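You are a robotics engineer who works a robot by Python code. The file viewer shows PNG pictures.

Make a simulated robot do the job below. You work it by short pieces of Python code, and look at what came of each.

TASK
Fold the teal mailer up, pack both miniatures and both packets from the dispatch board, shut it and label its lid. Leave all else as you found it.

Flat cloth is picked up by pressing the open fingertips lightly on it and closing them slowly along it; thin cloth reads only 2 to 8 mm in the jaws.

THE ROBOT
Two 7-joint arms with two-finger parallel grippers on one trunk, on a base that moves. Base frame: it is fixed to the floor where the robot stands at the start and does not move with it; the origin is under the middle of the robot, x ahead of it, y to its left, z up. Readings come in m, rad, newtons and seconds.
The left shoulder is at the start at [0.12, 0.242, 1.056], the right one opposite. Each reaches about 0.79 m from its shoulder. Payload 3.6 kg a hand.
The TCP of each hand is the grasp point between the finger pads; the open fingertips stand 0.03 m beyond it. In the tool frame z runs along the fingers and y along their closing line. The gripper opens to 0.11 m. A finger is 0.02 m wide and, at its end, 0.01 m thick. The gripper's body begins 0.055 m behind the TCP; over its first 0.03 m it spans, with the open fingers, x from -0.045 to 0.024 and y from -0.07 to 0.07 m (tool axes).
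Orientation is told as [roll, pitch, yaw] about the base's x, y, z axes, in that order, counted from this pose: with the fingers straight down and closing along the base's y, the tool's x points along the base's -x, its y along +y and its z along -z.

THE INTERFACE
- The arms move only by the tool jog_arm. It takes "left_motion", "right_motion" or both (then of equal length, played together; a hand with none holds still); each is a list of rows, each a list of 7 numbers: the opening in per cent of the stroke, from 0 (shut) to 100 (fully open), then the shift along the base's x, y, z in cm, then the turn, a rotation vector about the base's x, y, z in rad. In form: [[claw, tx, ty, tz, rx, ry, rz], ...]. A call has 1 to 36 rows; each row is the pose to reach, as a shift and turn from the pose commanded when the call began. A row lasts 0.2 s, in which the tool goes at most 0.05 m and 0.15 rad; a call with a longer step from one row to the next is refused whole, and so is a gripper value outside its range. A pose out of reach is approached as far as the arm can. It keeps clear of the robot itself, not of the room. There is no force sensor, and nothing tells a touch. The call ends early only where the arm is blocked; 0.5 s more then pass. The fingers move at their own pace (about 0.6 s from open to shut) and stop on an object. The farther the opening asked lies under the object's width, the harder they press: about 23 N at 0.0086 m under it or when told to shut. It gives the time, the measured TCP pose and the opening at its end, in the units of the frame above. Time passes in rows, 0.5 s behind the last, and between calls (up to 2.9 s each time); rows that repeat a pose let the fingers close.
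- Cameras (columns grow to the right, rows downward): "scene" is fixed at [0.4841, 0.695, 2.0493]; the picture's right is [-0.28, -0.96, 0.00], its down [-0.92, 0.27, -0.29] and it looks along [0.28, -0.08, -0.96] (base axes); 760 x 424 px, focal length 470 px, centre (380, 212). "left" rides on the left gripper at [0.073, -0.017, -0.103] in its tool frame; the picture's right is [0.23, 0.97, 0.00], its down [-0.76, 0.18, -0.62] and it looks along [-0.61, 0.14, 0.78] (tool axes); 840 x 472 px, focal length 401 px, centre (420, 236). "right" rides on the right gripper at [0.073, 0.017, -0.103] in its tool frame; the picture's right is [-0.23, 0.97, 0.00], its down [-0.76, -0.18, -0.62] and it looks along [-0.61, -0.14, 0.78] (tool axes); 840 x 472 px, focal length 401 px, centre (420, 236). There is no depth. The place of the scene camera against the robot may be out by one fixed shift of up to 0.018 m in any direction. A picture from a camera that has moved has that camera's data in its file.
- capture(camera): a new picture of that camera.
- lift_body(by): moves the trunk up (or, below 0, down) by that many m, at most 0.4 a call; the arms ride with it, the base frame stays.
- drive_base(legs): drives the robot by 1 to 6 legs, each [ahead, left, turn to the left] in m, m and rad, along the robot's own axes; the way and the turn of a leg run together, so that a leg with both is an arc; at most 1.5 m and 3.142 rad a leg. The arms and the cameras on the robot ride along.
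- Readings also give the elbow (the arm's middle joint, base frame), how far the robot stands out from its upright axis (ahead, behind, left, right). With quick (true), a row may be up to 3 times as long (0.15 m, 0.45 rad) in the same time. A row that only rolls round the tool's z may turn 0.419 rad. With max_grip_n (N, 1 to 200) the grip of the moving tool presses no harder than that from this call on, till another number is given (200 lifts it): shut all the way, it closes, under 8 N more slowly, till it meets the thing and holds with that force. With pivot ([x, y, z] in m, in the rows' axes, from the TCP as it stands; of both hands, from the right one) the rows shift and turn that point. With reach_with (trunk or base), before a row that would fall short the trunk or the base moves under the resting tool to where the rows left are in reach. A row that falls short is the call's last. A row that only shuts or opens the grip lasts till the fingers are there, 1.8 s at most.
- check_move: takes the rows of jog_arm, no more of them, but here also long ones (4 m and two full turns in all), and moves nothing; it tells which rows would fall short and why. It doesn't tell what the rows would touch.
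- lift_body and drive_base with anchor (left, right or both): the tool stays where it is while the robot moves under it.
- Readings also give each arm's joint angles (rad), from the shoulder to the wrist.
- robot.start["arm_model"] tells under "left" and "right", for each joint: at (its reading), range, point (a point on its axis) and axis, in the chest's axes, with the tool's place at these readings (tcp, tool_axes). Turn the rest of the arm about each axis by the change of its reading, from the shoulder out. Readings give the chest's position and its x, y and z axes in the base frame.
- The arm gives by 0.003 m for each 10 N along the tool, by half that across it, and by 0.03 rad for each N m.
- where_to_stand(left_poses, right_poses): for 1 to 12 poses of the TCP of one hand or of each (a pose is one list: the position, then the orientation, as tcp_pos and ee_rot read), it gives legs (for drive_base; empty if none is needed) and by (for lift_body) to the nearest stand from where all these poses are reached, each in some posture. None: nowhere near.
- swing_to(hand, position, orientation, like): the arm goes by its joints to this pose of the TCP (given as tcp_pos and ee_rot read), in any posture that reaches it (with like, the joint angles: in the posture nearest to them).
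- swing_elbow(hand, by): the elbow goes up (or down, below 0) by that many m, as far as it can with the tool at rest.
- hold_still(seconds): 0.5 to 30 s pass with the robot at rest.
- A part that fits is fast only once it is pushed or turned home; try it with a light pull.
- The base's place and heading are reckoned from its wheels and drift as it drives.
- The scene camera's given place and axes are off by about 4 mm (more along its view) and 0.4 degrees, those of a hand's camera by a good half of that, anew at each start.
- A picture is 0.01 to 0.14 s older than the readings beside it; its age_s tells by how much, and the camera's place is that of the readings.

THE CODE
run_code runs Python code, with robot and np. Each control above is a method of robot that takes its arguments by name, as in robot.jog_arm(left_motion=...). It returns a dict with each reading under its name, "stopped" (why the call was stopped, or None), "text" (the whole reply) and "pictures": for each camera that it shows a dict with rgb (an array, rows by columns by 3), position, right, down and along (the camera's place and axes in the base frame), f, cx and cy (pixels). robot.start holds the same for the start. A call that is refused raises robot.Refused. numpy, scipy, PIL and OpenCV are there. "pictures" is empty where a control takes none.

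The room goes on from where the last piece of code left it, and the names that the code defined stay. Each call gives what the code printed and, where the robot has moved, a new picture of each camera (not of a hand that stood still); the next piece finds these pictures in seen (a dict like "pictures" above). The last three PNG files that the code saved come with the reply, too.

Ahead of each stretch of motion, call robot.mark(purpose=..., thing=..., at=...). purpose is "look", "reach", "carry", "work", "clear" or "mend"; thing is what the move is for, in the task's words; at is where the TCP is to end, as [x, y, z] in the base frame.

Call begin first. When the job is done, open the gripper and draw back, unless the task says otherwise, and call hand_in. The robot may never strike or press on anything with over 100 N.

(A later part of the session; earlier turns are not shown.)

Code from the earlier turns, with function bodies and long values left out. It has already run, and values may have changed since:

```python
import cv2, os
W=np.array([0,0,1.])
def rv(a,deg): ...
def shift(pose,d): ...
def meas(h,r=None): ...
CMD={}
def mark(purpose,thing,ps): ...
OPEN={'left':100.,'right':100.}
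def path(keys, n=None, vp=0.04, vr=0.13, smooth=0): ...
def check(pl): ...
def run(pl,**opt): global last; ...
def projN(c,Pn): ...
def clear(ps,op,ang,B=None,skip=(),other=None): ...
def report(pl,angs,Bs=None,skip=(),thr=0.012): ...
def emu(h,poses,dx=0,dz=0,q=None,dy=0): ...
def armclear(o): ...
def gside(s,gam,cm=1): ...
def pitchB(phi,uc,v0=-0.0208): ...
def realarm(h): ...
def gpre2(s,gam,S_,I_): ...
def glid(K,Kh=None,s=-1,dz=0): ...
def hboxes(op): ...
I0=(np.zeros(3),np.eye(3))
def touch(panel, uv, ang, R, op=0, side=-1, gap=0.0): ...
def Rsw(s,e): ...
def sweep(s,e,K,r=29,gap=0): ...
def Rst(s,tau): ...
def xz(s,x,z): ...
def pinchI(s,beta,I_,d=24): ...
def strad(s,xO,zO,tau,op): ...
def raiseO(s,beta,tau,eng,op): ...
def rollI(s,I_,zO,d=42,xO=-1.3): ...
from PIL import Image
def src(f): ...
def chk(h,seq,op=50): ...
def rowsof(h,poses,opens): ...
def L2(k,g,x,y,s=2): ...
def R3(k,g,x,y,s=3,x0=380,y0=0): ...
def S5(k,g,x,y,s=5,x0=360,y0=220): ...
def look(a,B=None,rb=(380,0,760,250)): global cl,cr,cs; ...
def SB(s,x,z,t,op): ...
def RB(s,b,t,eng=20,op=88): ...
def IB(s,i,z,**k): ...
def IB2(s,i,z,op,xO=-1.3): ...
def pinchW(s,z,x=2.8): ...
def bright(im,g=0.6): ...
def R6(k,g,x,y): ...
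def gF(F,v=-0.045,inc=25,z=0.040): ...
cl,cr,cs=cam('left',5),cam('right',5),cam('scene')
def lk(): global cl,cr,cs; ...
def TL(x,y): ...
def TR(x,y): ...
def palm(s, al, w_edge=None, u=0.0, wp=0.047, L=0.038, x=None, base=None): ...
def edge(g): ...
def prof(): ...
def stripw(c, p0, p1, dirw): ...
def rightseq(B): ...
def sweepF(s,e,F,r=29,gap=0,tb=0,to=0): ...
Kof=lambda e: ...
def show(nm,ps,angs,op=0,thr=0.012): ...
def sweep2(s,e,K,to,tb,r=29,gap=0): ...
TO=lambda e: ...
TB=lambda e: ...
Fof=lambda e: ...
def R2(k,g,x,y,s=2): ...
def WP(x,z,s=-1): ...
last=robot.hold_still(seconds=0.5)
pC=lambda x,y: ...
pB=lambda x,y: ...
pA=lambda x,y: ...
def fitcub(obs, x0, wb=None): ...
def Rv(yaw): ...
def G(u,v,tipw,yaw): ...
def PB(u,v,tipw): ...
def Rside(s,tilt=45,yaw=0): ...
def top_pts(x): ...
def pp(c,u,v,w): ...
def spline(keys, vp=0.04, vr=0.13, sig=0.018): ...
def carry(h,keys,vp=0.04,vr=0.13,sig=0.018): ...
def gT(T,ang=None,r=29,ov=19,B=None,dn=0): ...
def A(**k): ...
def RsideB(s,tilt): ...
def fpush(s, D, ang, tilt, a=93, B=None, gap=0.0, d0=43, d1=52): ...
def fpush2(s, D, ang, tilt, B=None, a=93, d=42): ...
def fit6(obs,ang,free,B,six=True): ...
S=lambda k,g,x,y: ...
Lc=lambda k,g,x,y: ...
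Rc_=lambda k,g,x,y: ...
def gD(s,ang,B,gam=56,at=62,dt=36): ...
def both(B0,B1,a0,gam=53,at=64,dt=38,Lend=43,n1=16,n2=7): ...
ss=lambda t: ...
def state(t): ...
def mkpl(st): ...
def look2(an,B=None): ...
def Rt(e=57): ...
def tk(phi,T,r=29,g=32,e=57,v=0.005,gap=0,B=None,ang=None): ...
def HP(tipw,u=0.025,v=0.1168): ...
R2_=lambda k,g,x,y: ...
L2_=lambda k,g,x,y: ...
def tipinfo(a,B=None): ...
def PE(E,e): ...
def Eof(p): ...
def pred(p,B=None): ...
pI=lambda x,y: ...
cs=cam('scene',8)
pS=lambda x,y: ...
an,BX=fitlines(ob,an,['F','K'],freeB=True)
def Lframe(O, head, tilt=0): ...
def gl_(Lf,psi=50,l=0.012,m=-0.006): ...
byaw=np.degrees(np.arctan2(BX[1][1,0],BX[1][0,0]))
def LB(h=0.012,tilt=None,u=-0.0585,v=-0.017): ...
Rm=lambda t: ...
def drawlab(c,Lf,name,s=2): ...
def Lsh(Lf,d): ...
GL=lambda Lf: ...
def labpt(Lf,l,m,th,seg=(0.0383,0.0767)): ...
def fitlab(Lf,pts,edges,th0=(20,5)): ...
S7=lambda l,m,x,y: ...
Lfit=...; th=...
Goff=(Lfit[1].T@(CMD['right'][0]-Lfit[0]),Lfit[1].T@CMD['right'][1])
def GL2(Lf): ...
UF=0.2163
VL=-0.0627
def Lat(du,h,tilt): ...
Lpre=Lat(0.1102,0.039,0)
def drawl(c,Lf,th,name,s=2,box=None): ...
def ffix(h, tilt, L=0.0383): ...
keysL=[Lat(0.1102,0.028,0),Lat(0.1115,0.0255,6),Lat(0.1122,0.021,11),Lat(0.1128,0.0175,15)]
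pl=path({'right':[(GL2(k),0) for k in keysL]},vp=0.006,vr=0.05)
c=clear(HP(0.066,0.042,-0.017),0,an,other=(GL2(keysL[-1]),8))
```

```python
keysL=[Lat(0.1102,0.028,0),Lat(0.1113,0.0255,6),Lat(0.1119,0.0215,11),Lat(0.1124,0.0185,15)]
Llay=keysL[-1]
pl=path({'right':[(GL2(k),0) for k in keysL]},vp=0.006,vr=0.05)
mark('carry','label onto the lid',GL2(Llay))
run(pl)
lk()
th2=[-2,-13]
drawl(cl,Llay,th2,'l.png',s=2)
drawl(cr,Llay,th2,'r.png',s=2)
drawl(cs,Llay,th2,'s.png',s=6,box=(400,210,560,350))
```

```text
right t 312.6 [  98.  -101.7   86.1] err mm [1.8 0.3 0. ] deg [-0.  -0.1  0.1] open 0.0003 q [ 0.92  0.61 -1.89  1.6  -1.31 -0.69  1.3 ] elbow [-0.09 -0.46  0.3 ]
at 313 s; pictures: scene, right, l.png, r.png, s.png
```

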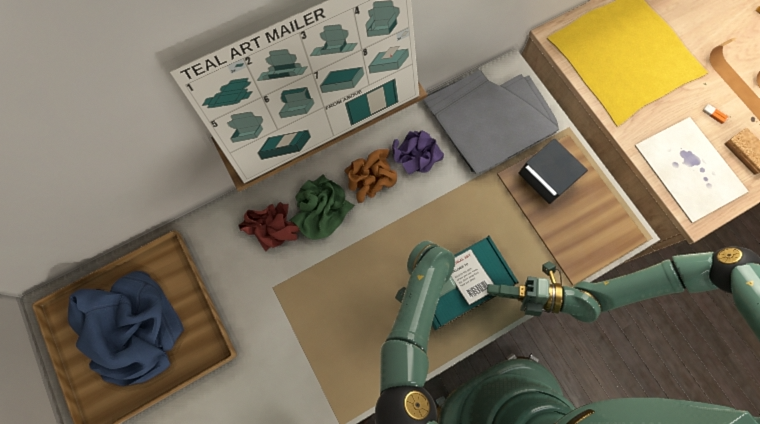

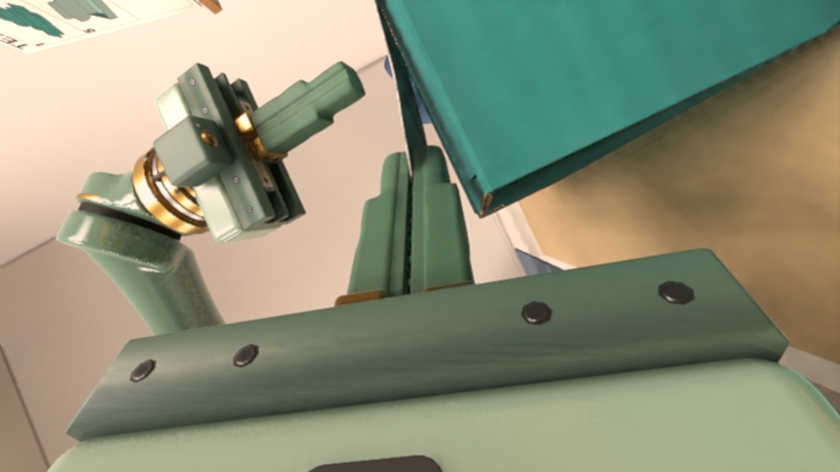

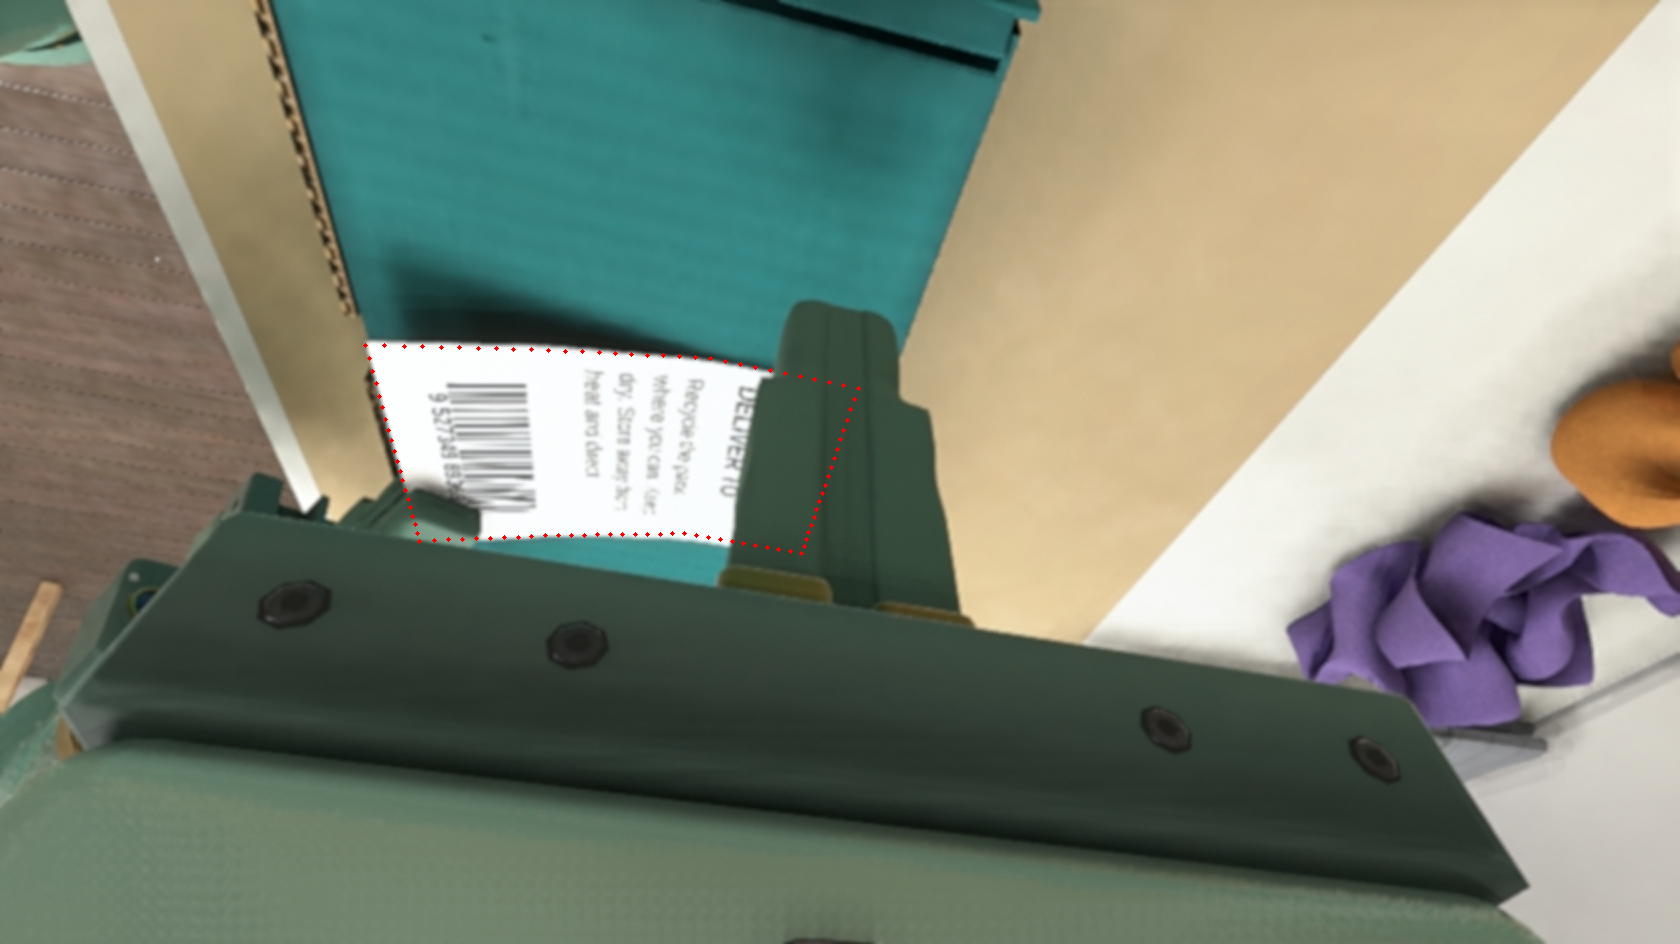

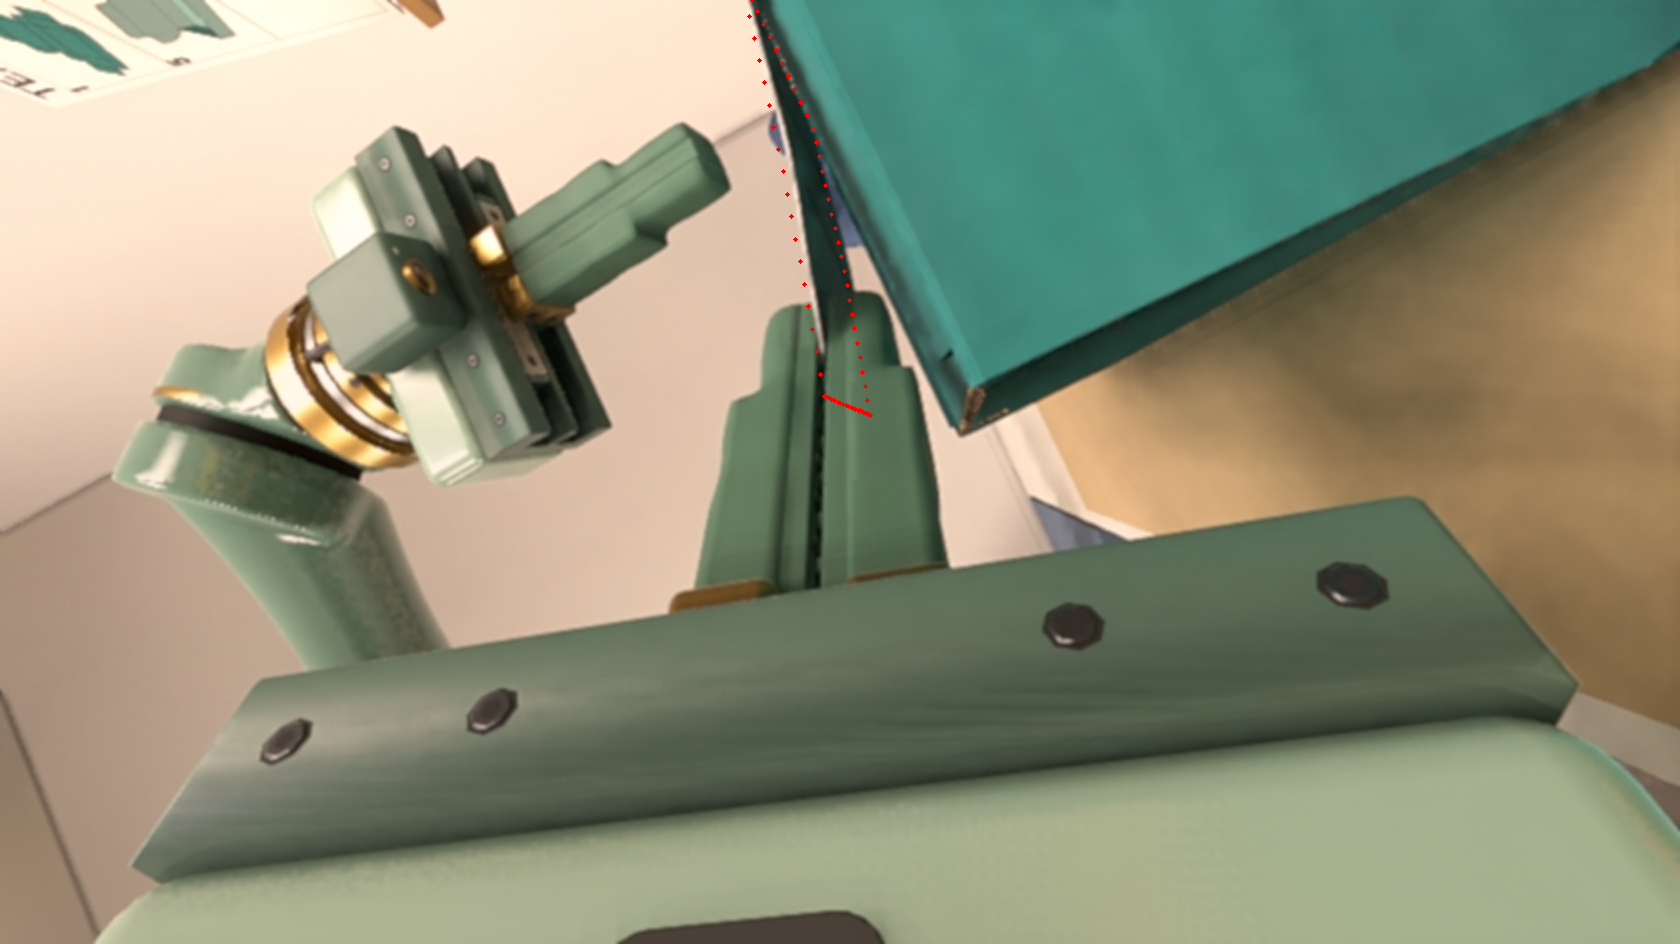

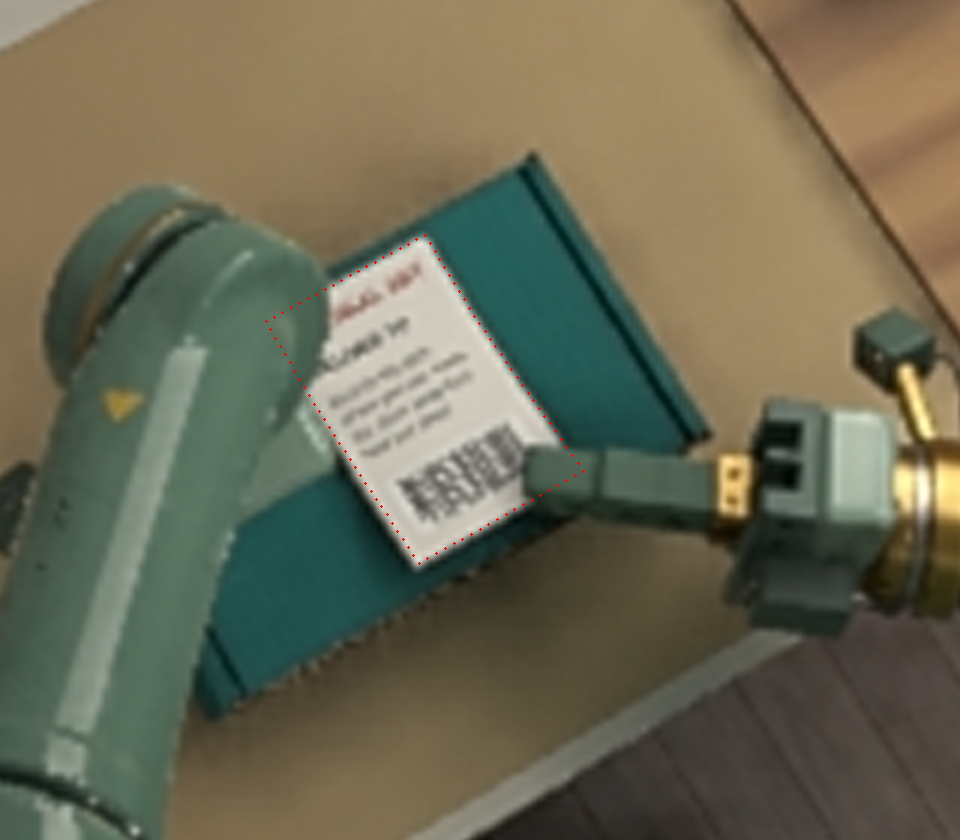

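```python
Pp=HP(0.0648,0.041,-0.017)
pl=carry('left',[HP(0.090,0.042,0.005),HP(0.078,0.041,-0.017),HP(0.071,0.041,-0.017)],0.02,0.1,0.6) if False else path({'left':[(HP(0.088,0.042,0.0),0),(HP(0.080,0.041,-0.014),0),(HP(0.072,0.041,-0.017),0)]},vp=0.02)
p2=[HP(0.0685,0.041,-0.017),HP(0.0662,0.041,-0.017),Pp,Pp]
pl['left'][0].extend(p2);pl['left'][1].extend([0]*len(p2))
report(pl,an,thr=0.02)
mark('work','press the label onto the lid',Pp)
run(pl)
lk()
drawl(cl,Llay,th2,'l.png',s=2)
drawl(cr,Llay,th2,'r.png',s=2)
```

```text
left 10 {'L': (-1.6, 'tip+', 8), 'K': (16.8, 'tip+', 8)}
left t 314.6 [199.1 -59.6  97.1] err mm [ 0.8 -0.7  2.8] deg [-0.   0.   0.4] open 0.0 q [ 1.46  0.01 -2.07  0.9   2.2  -1.11 -0.47] elbow [0.02 0.16 0.42]
at 315 s; pictures: scene, left, l.png, r.png
```

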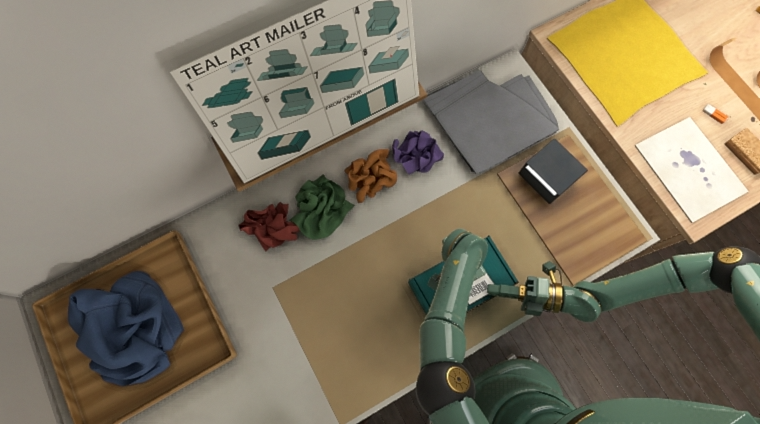

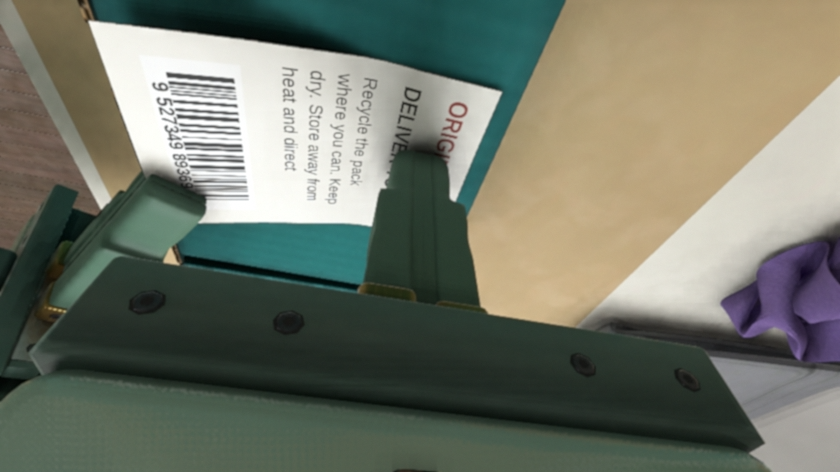

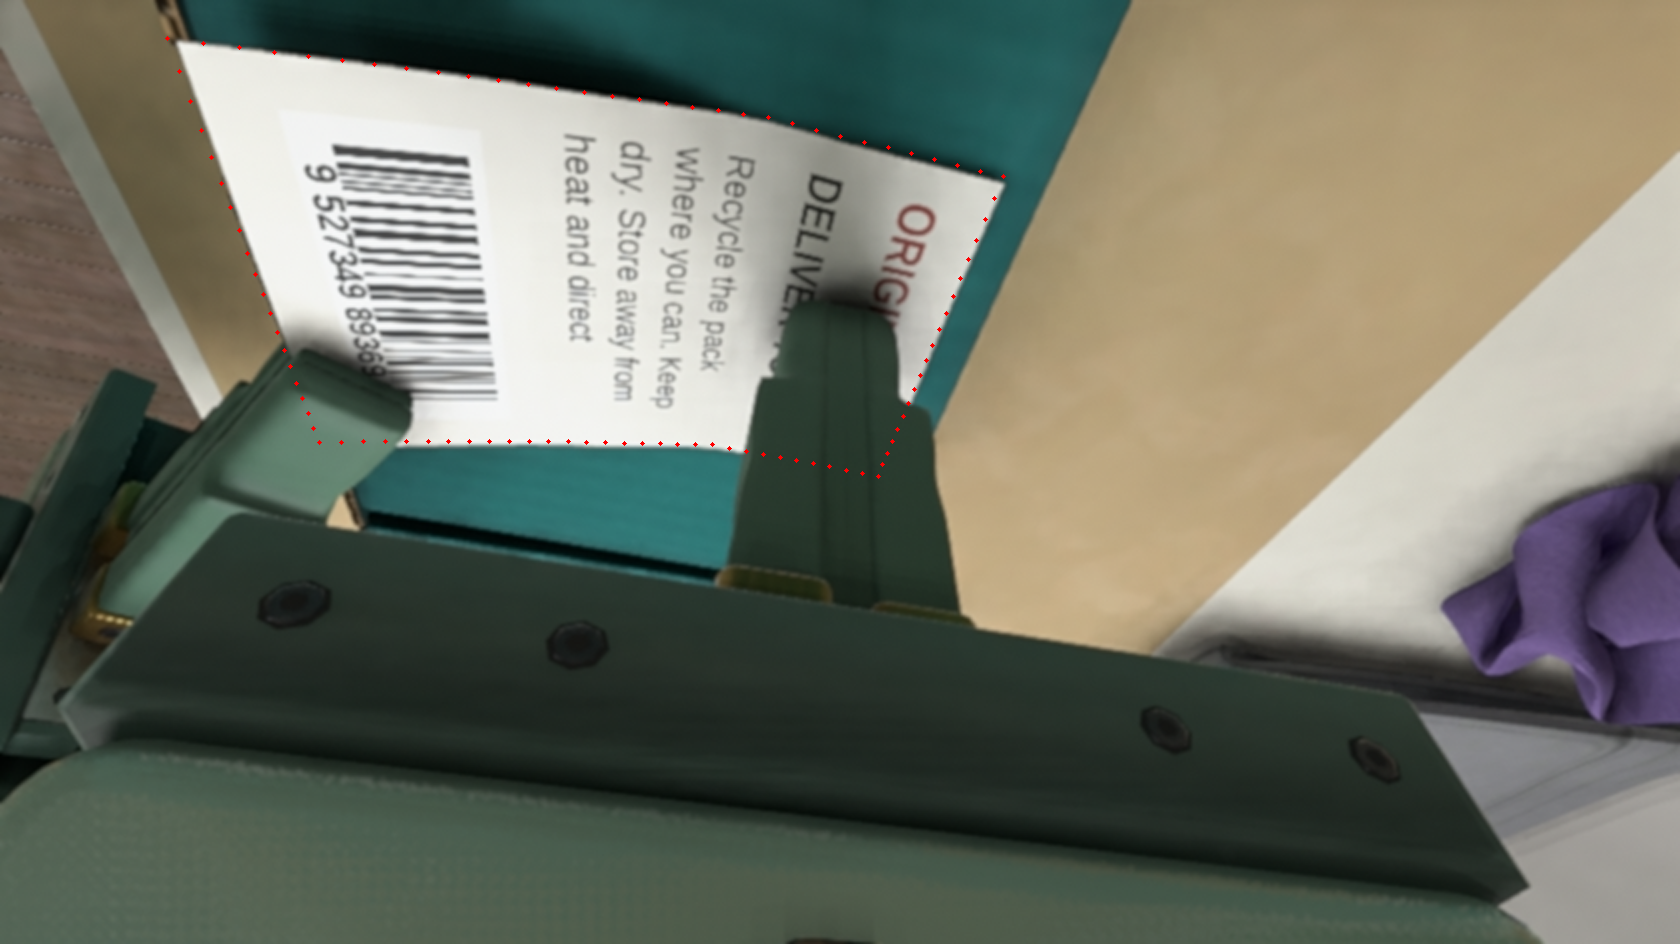

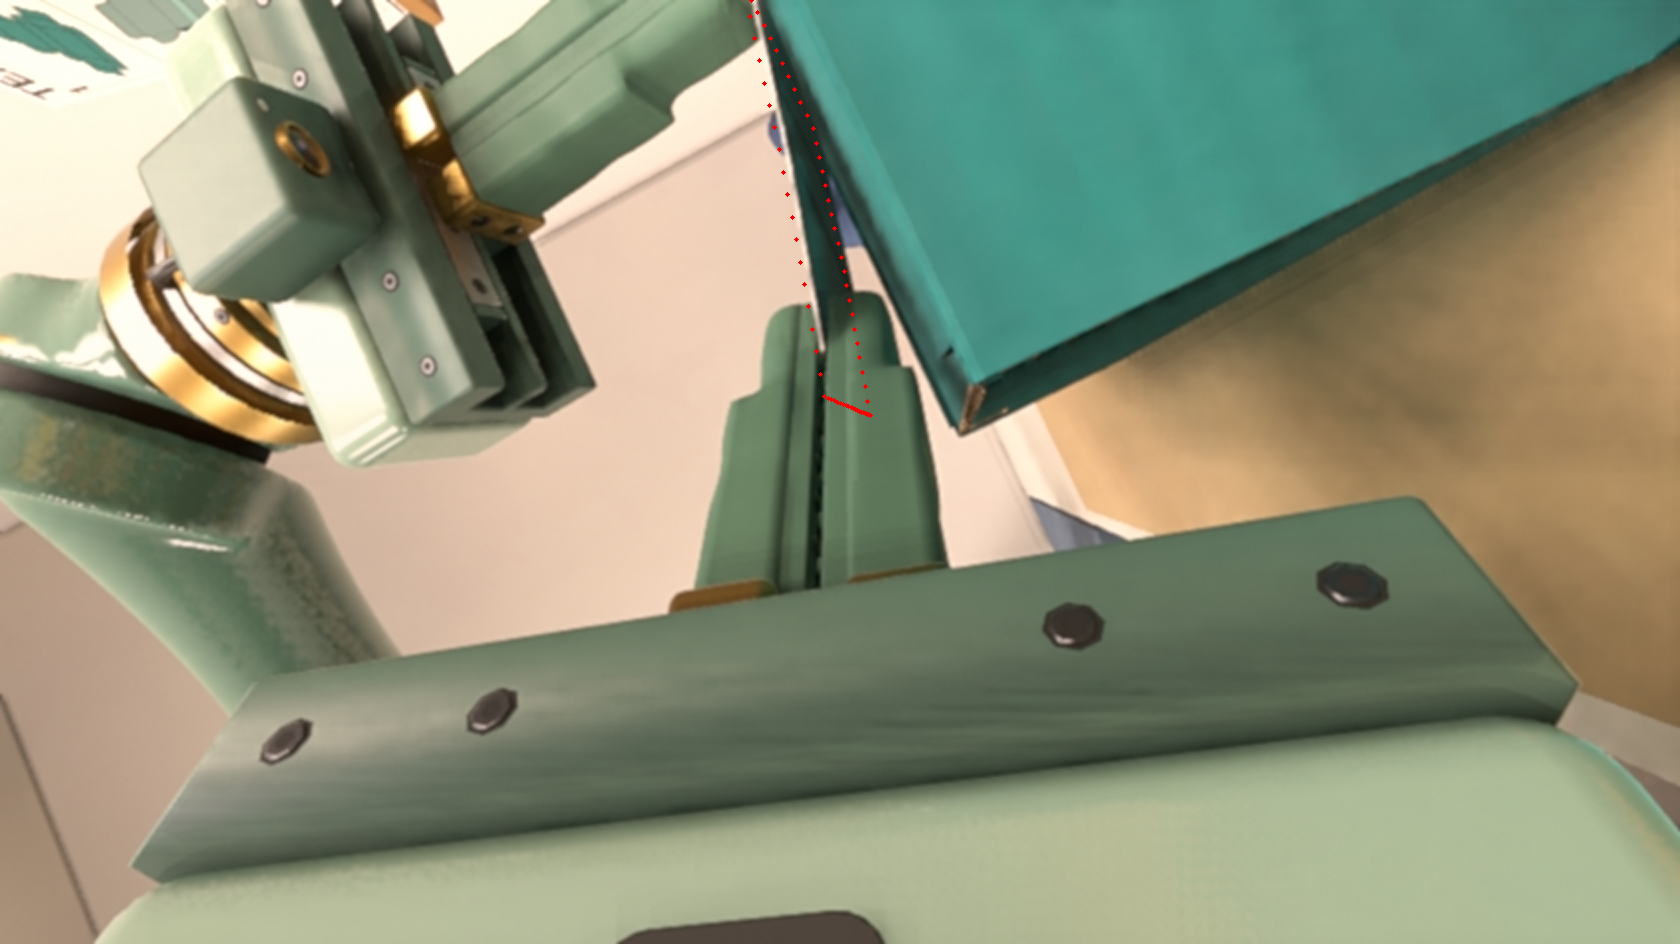

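```python
g0=CMD['right'];d=-Llay[1][:,0]
g1=shift(g0,[0,0,0.0015]) if True else None
g2=(g1[0]+d*0.030,g1[1]);g3=(g1[0]+d*0.052+np.array([0,-0.03,0.004]),g1[1])
pl0={'right':([g1,g1],[6,6])}
report(pl0,an,thr=0.012)
sv=dict(CMD),dict(OPEN)
CMD['right']=g1;OPEN['right']=6
pl=path({'right':[(g2,6),(g3,6)]},vp=0.014)
report(pl,an,thr=0.012)
CMD.update(sv[0]);OPEN.update(sv[1])
full={'right':(pl0['right'][0]+pl['right'][0],pl0['right'][1]+pl['right'][1])}
r=check(full)
for u in (0.003,-0.036,-0.046):
  for v in (-0.017,-0.043):
    c=clear(HP(0.064,u,v),0,an,other=(g3,6));print(u,v,{a:(round(float(v_[0])*1000,1),v_[1]) for a,v_ in c.items() if a=='hand'})
print(g3[0])
```

```text
right 2 {'F': (5.2, 'fin+', 0), 'L': (3.0, 'tip+', 0), 'T': (3.7, 'fin+', 0)}
right 7 {'F': (5.2, 'fin+', 0), 'L': (4.4, 'tip+', 0), 'T': (4.8, 'fin+', 0)}
every row is in reach
0.003 -0.017 {'hand': (58.5, 'body')}
0.003 -0.043 {'hand': (47.6, 'body')}
-0.036 -0.017 {'hand': (48.1, 'body')}
-0.036 -0.043 {'hand': (37.0, 'body')}
-0.046 -0.017 {'hand': (48.1, 'body')}
-0.046 -0.043 {'hand': (31.7, 'fin-')}
[ 0.046 -0.131  0.105]
at 315 s; pictures: scene
```

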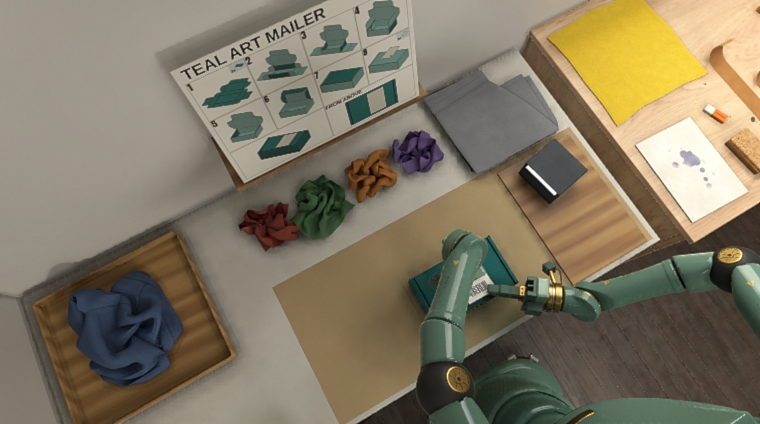

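```python
mark('clear','label',g3)
run({'right':([g1],[6])})
if last['right_opening']>0.005:
    pl=path({'right':[(g2,6),(g3,6)]},vp=0.014)
    run(pl)
lk()
Lflat=Lat(0.115,0.0003,0)
drawl(cl,Lflat,[0,0],'l.png',s=2)
drawl(cr,Lflat,[0,0],'r.png',s=2)
```

```text
right t 315.4 [  97.1 -100.9   87.5] err mm [ 0.9  1.1 -0.1] deg [-0.1  0.   0.2] open 0.0068 q [ 0.92  0.61 -1.89  1.61 -1.3  -0.69  1.29] elbow [-0.09 -0.46  0.3 ]
right t 317.2 [  46.9 -130.9  104.8] err mm [ 0.9  0.2 -0.2] deg [-0.1  0.   0.2] open 0.0067 q [ 0.9   0.76 -1.92  1.83 -1.25 -0.74  1.18] elbow [-0.12 -0.5   0.31]
at 317 s; pictures: scene, right, l.png, r.png
```

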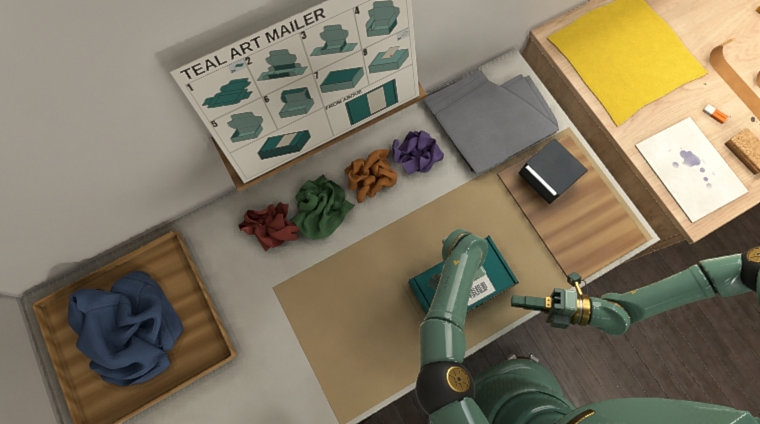

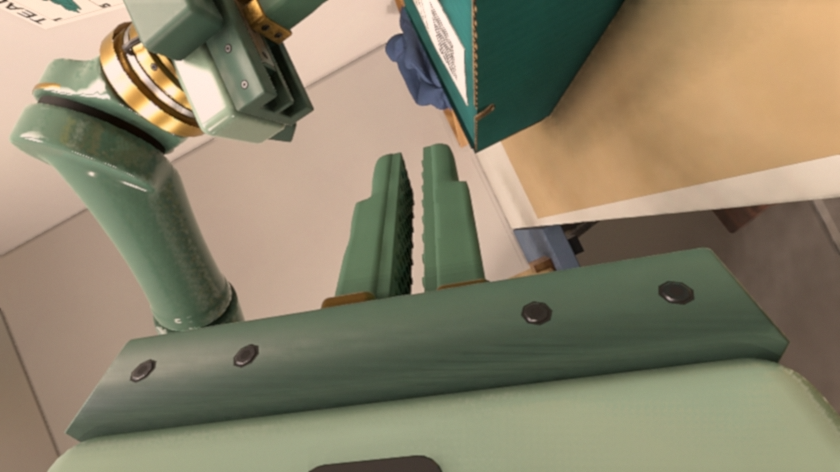

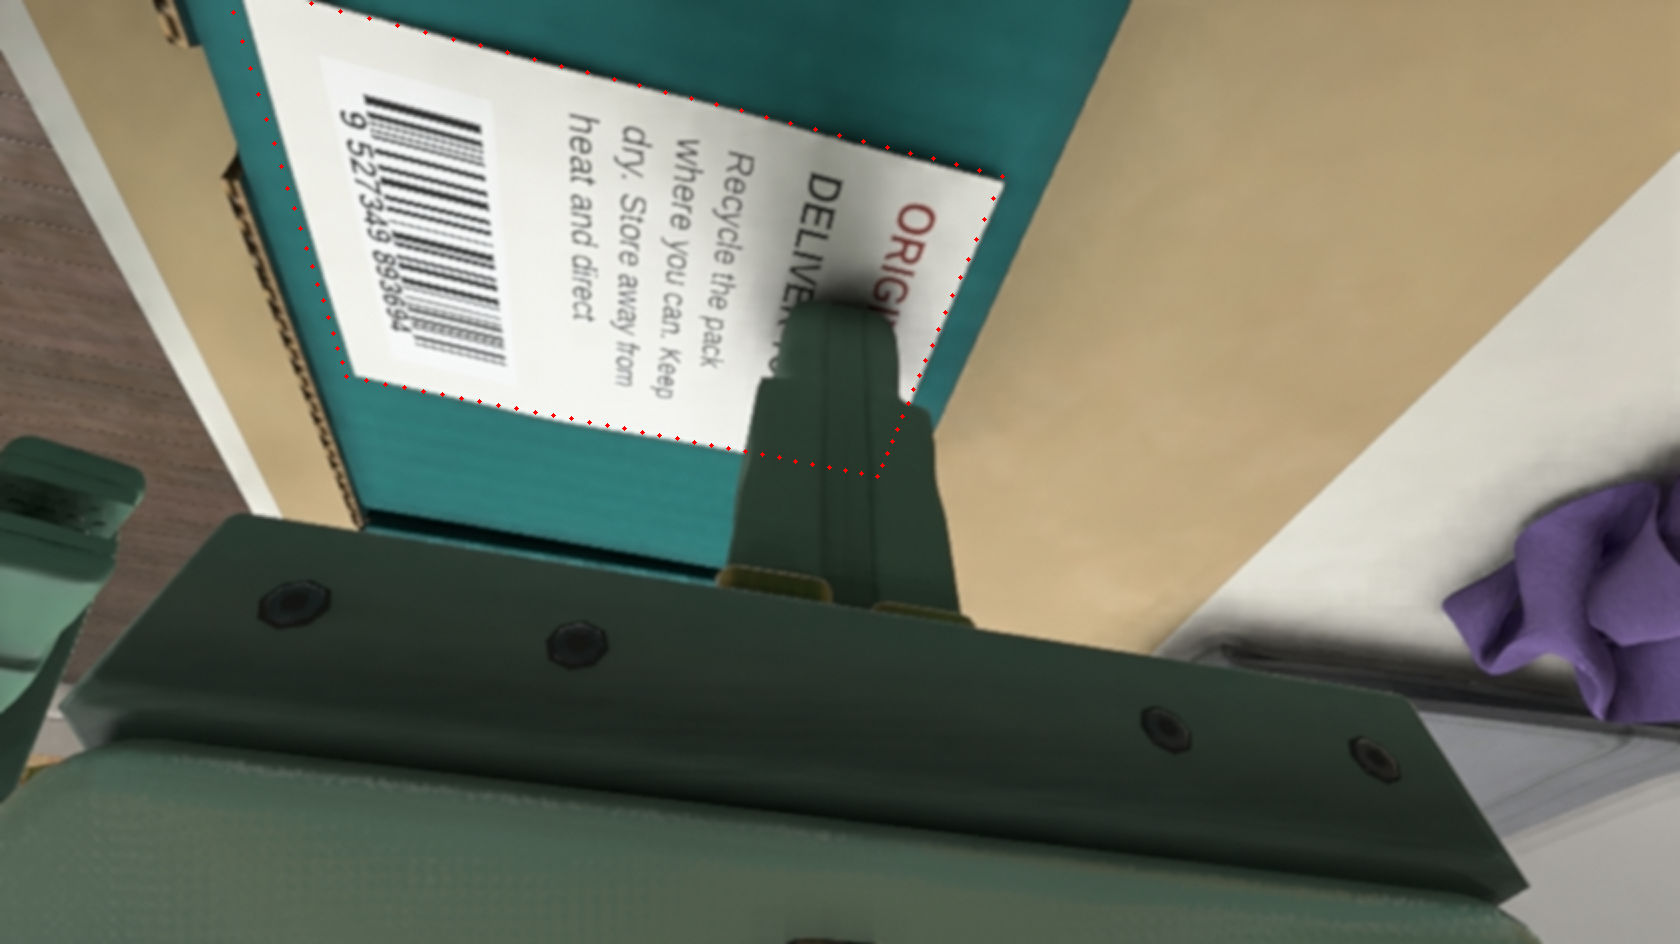

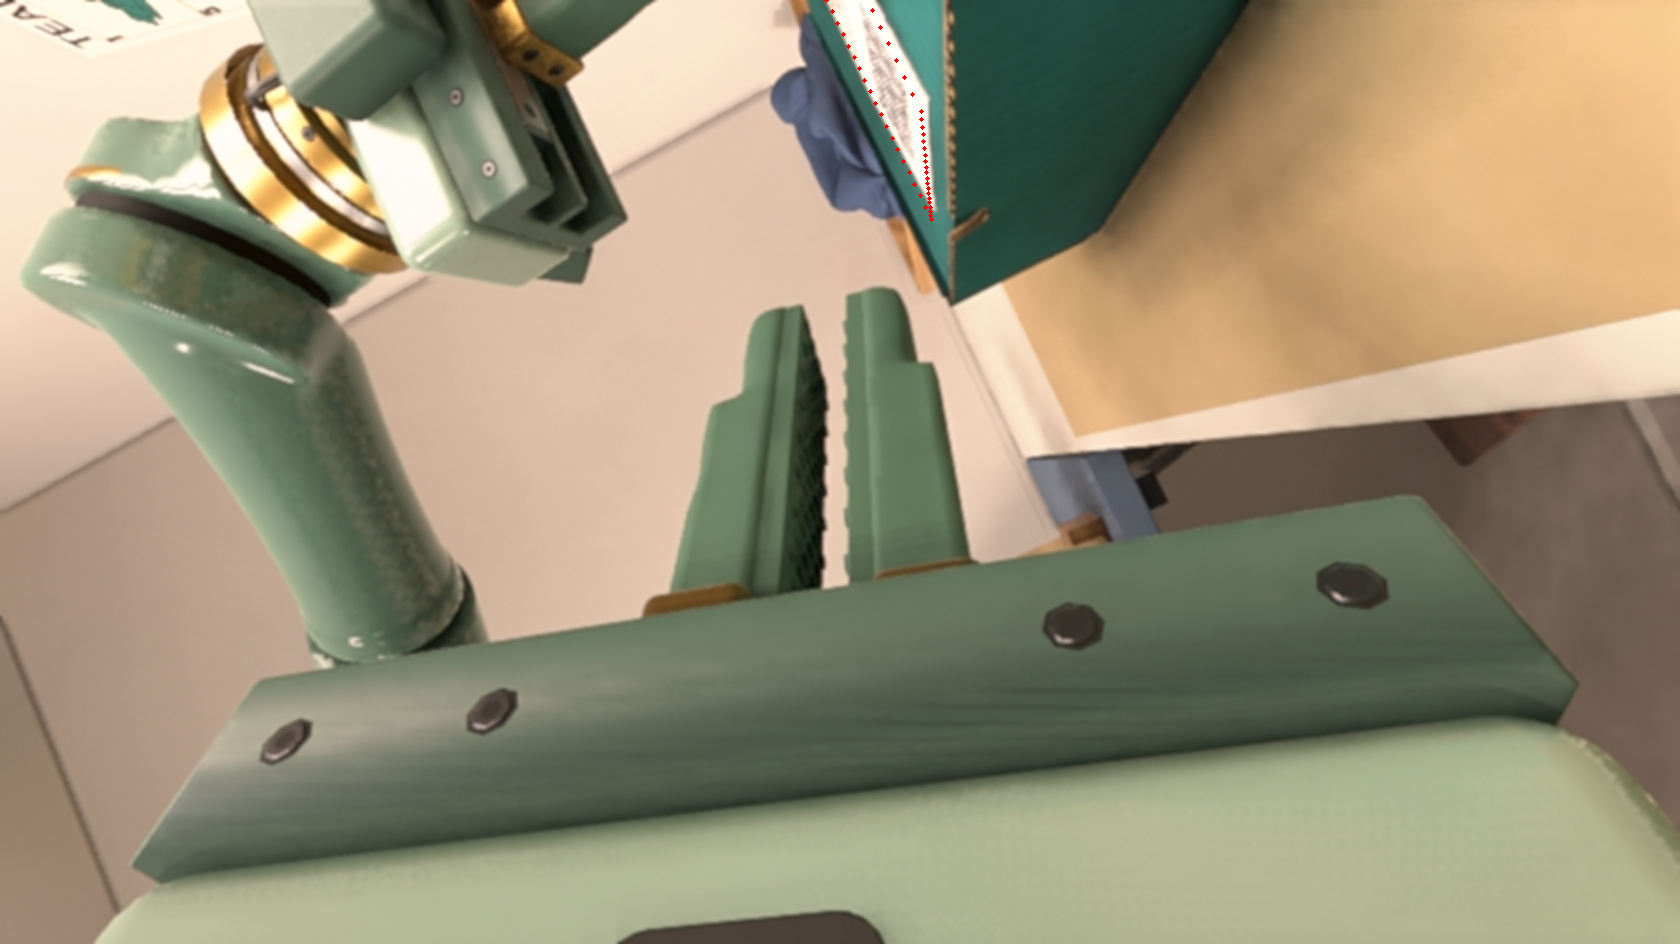

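```python
def dab(u0,v0,u1,v1,w,op0=0,op1=0,wup=0.076):
    ps=[HP(0.069,u0,v0),HP(wup-0.001,u0+(u1-u0)*0.12,v0+(v1-v0)*0.12),HP(wup+0.001,(u0+u1)/2,(v0+v1)/2),HP(wup-0.001,u0+(u1-u0)*0.9,v0+(v1-v0)*0.9),HP(0.070,u1,v1),HP(0.0668,u1,v1),HP(w,u1,v1),HP(w,u1,v1)]
    return ps,[op0]+[op1]*7
ps,os_=dab(0.041,-0.017,0.002,-0.017,0.0645)
mark('work','press the label onto the lid',ps[-1])
run({'left':(ps,os_)})
lk()
drawl(cl,Lflat,[0,0],'l.png',s=2)
drawl(cr,Lflat,[0,0],'r.png',s=2)
```

```text
left t 318.9 [161.  -58.5  97.3] err mm [ 1.7 -0.2  3.3] deg [-0.1  0.   0.4] open 0.0 q [ 1.54  0.08 -2.16  1.18  2.11 -0.98 -0.32] elbow [0.02 0.17 0.44]
at 319 s; pictures: scene, left, l.png, r.png
```

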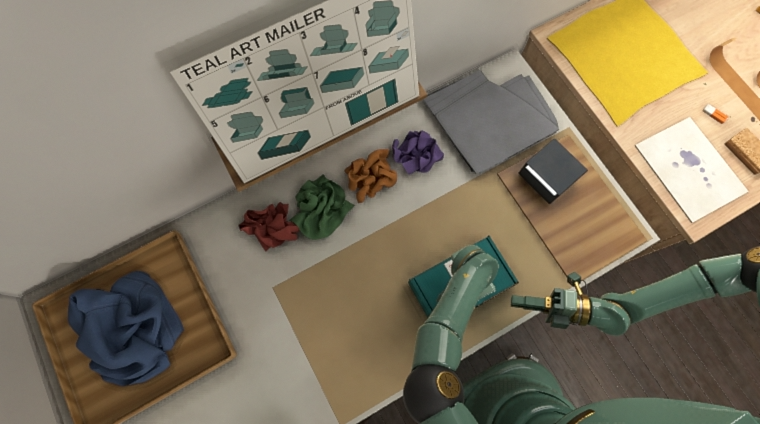

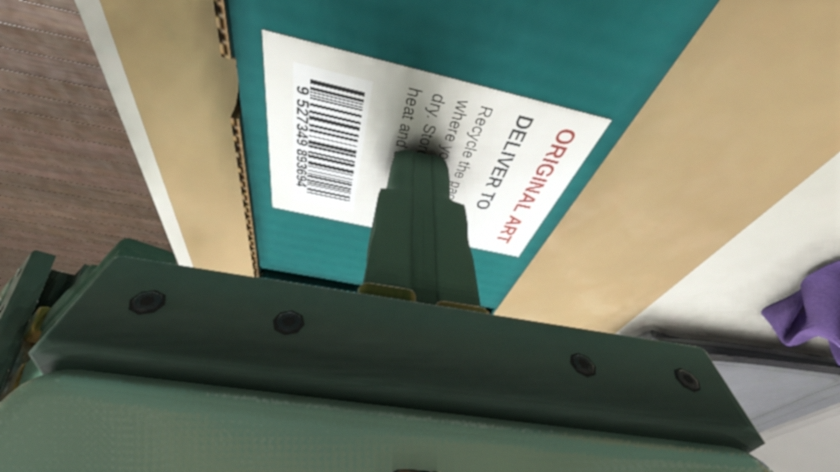

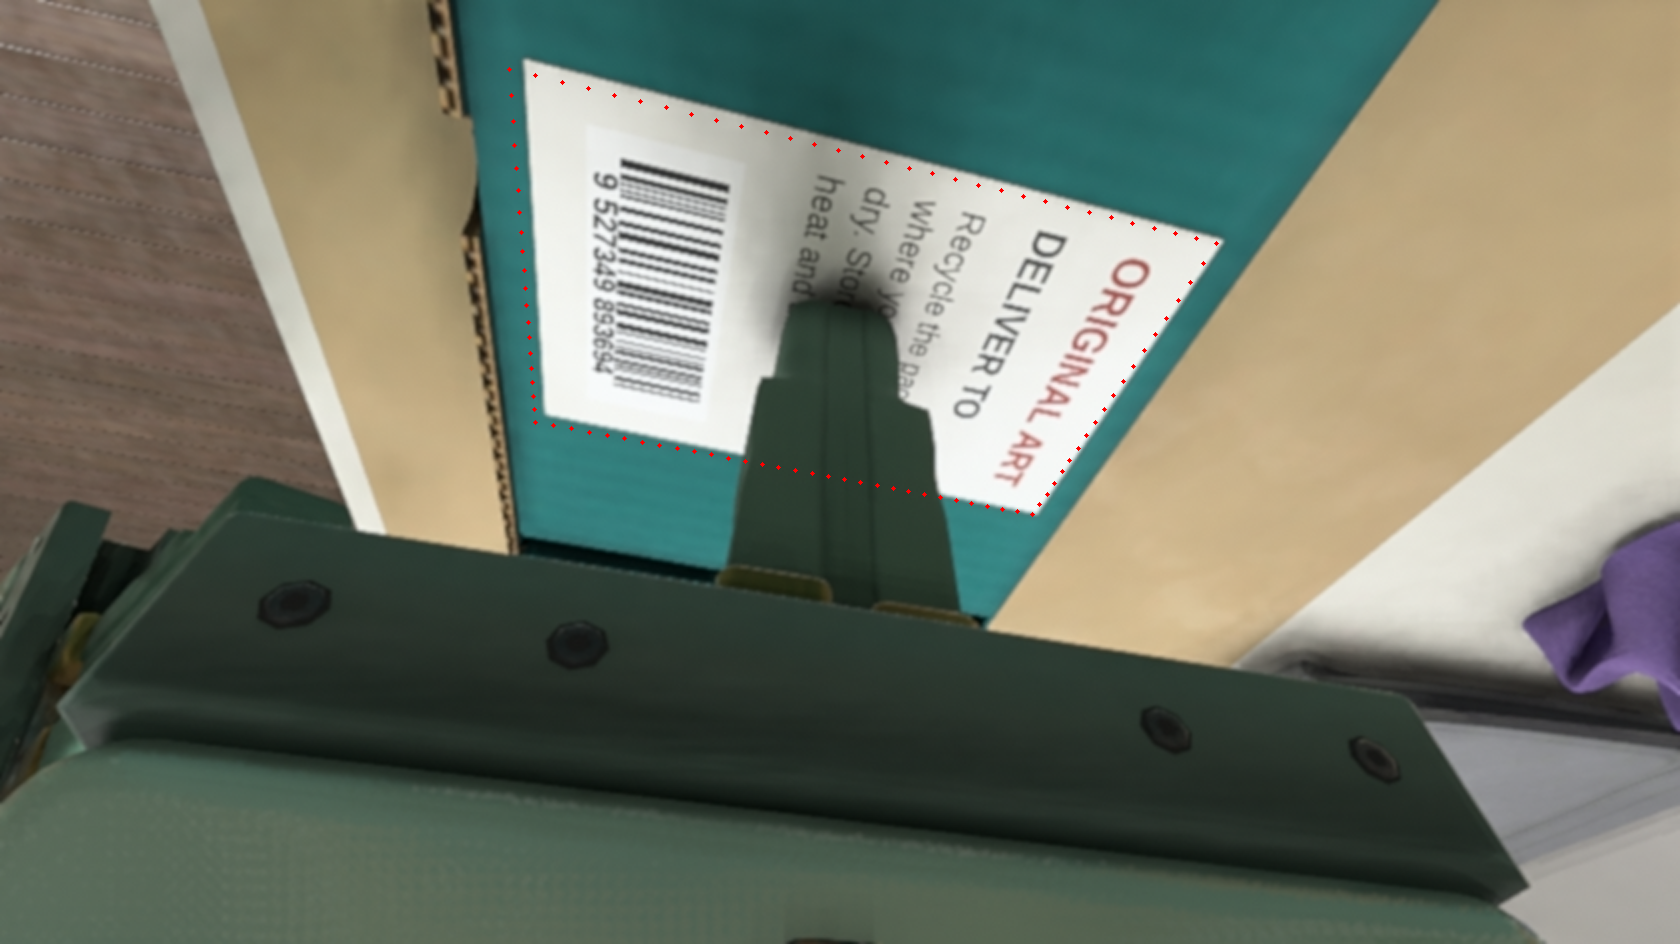

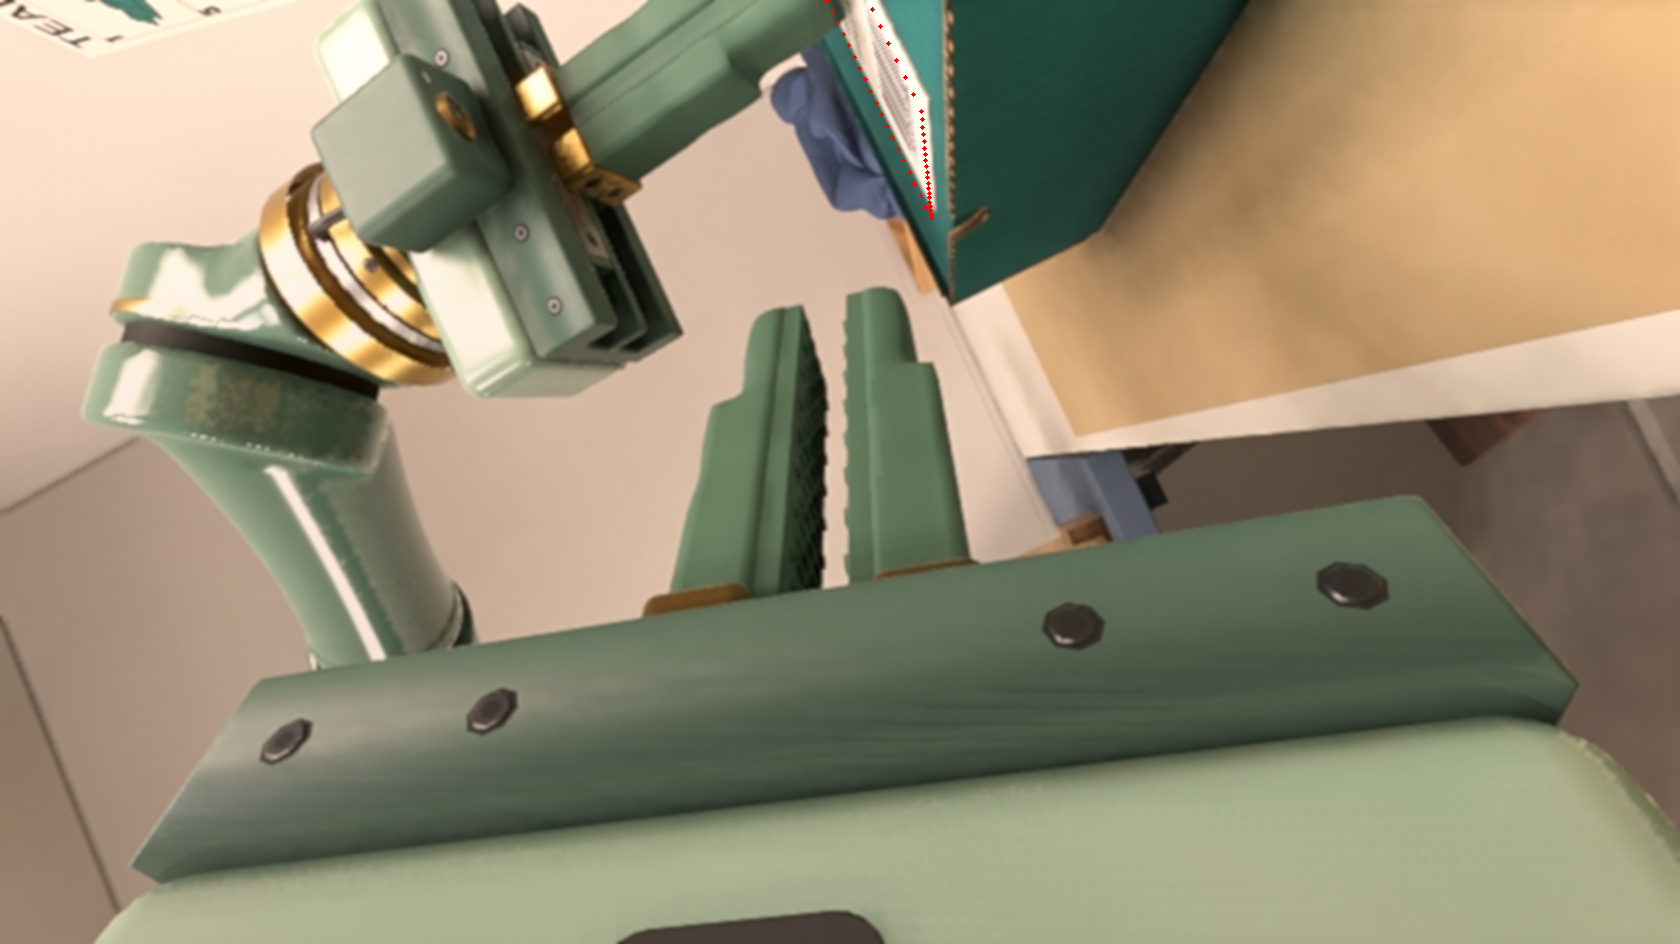

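```python
ps,os_=dab(0.002,-0.017,-0.038,-0.017,0.0643)
mark('work','press the label onto the lid',ps[-1])
run({'left':(ps,os_)})
lk()
drawl(cl,Lflat,[0,0],'l.png',s=2)
drawl(cr,Lflat,[0,0],'r.png',s=2)
```

```text
left t 320.9 [120.4 -57.8  96. ] err mm [ 1.1 -0.3  2.2] deg [-0.1  0.   0.4] open 0.0 q [ 1.58  0.13 -2.18  1.4   1.96 -0.92 -0.13] elbow [0.02 0.19 0.45]
at 321 s; pictures: scene, left, l.png, r.png
```

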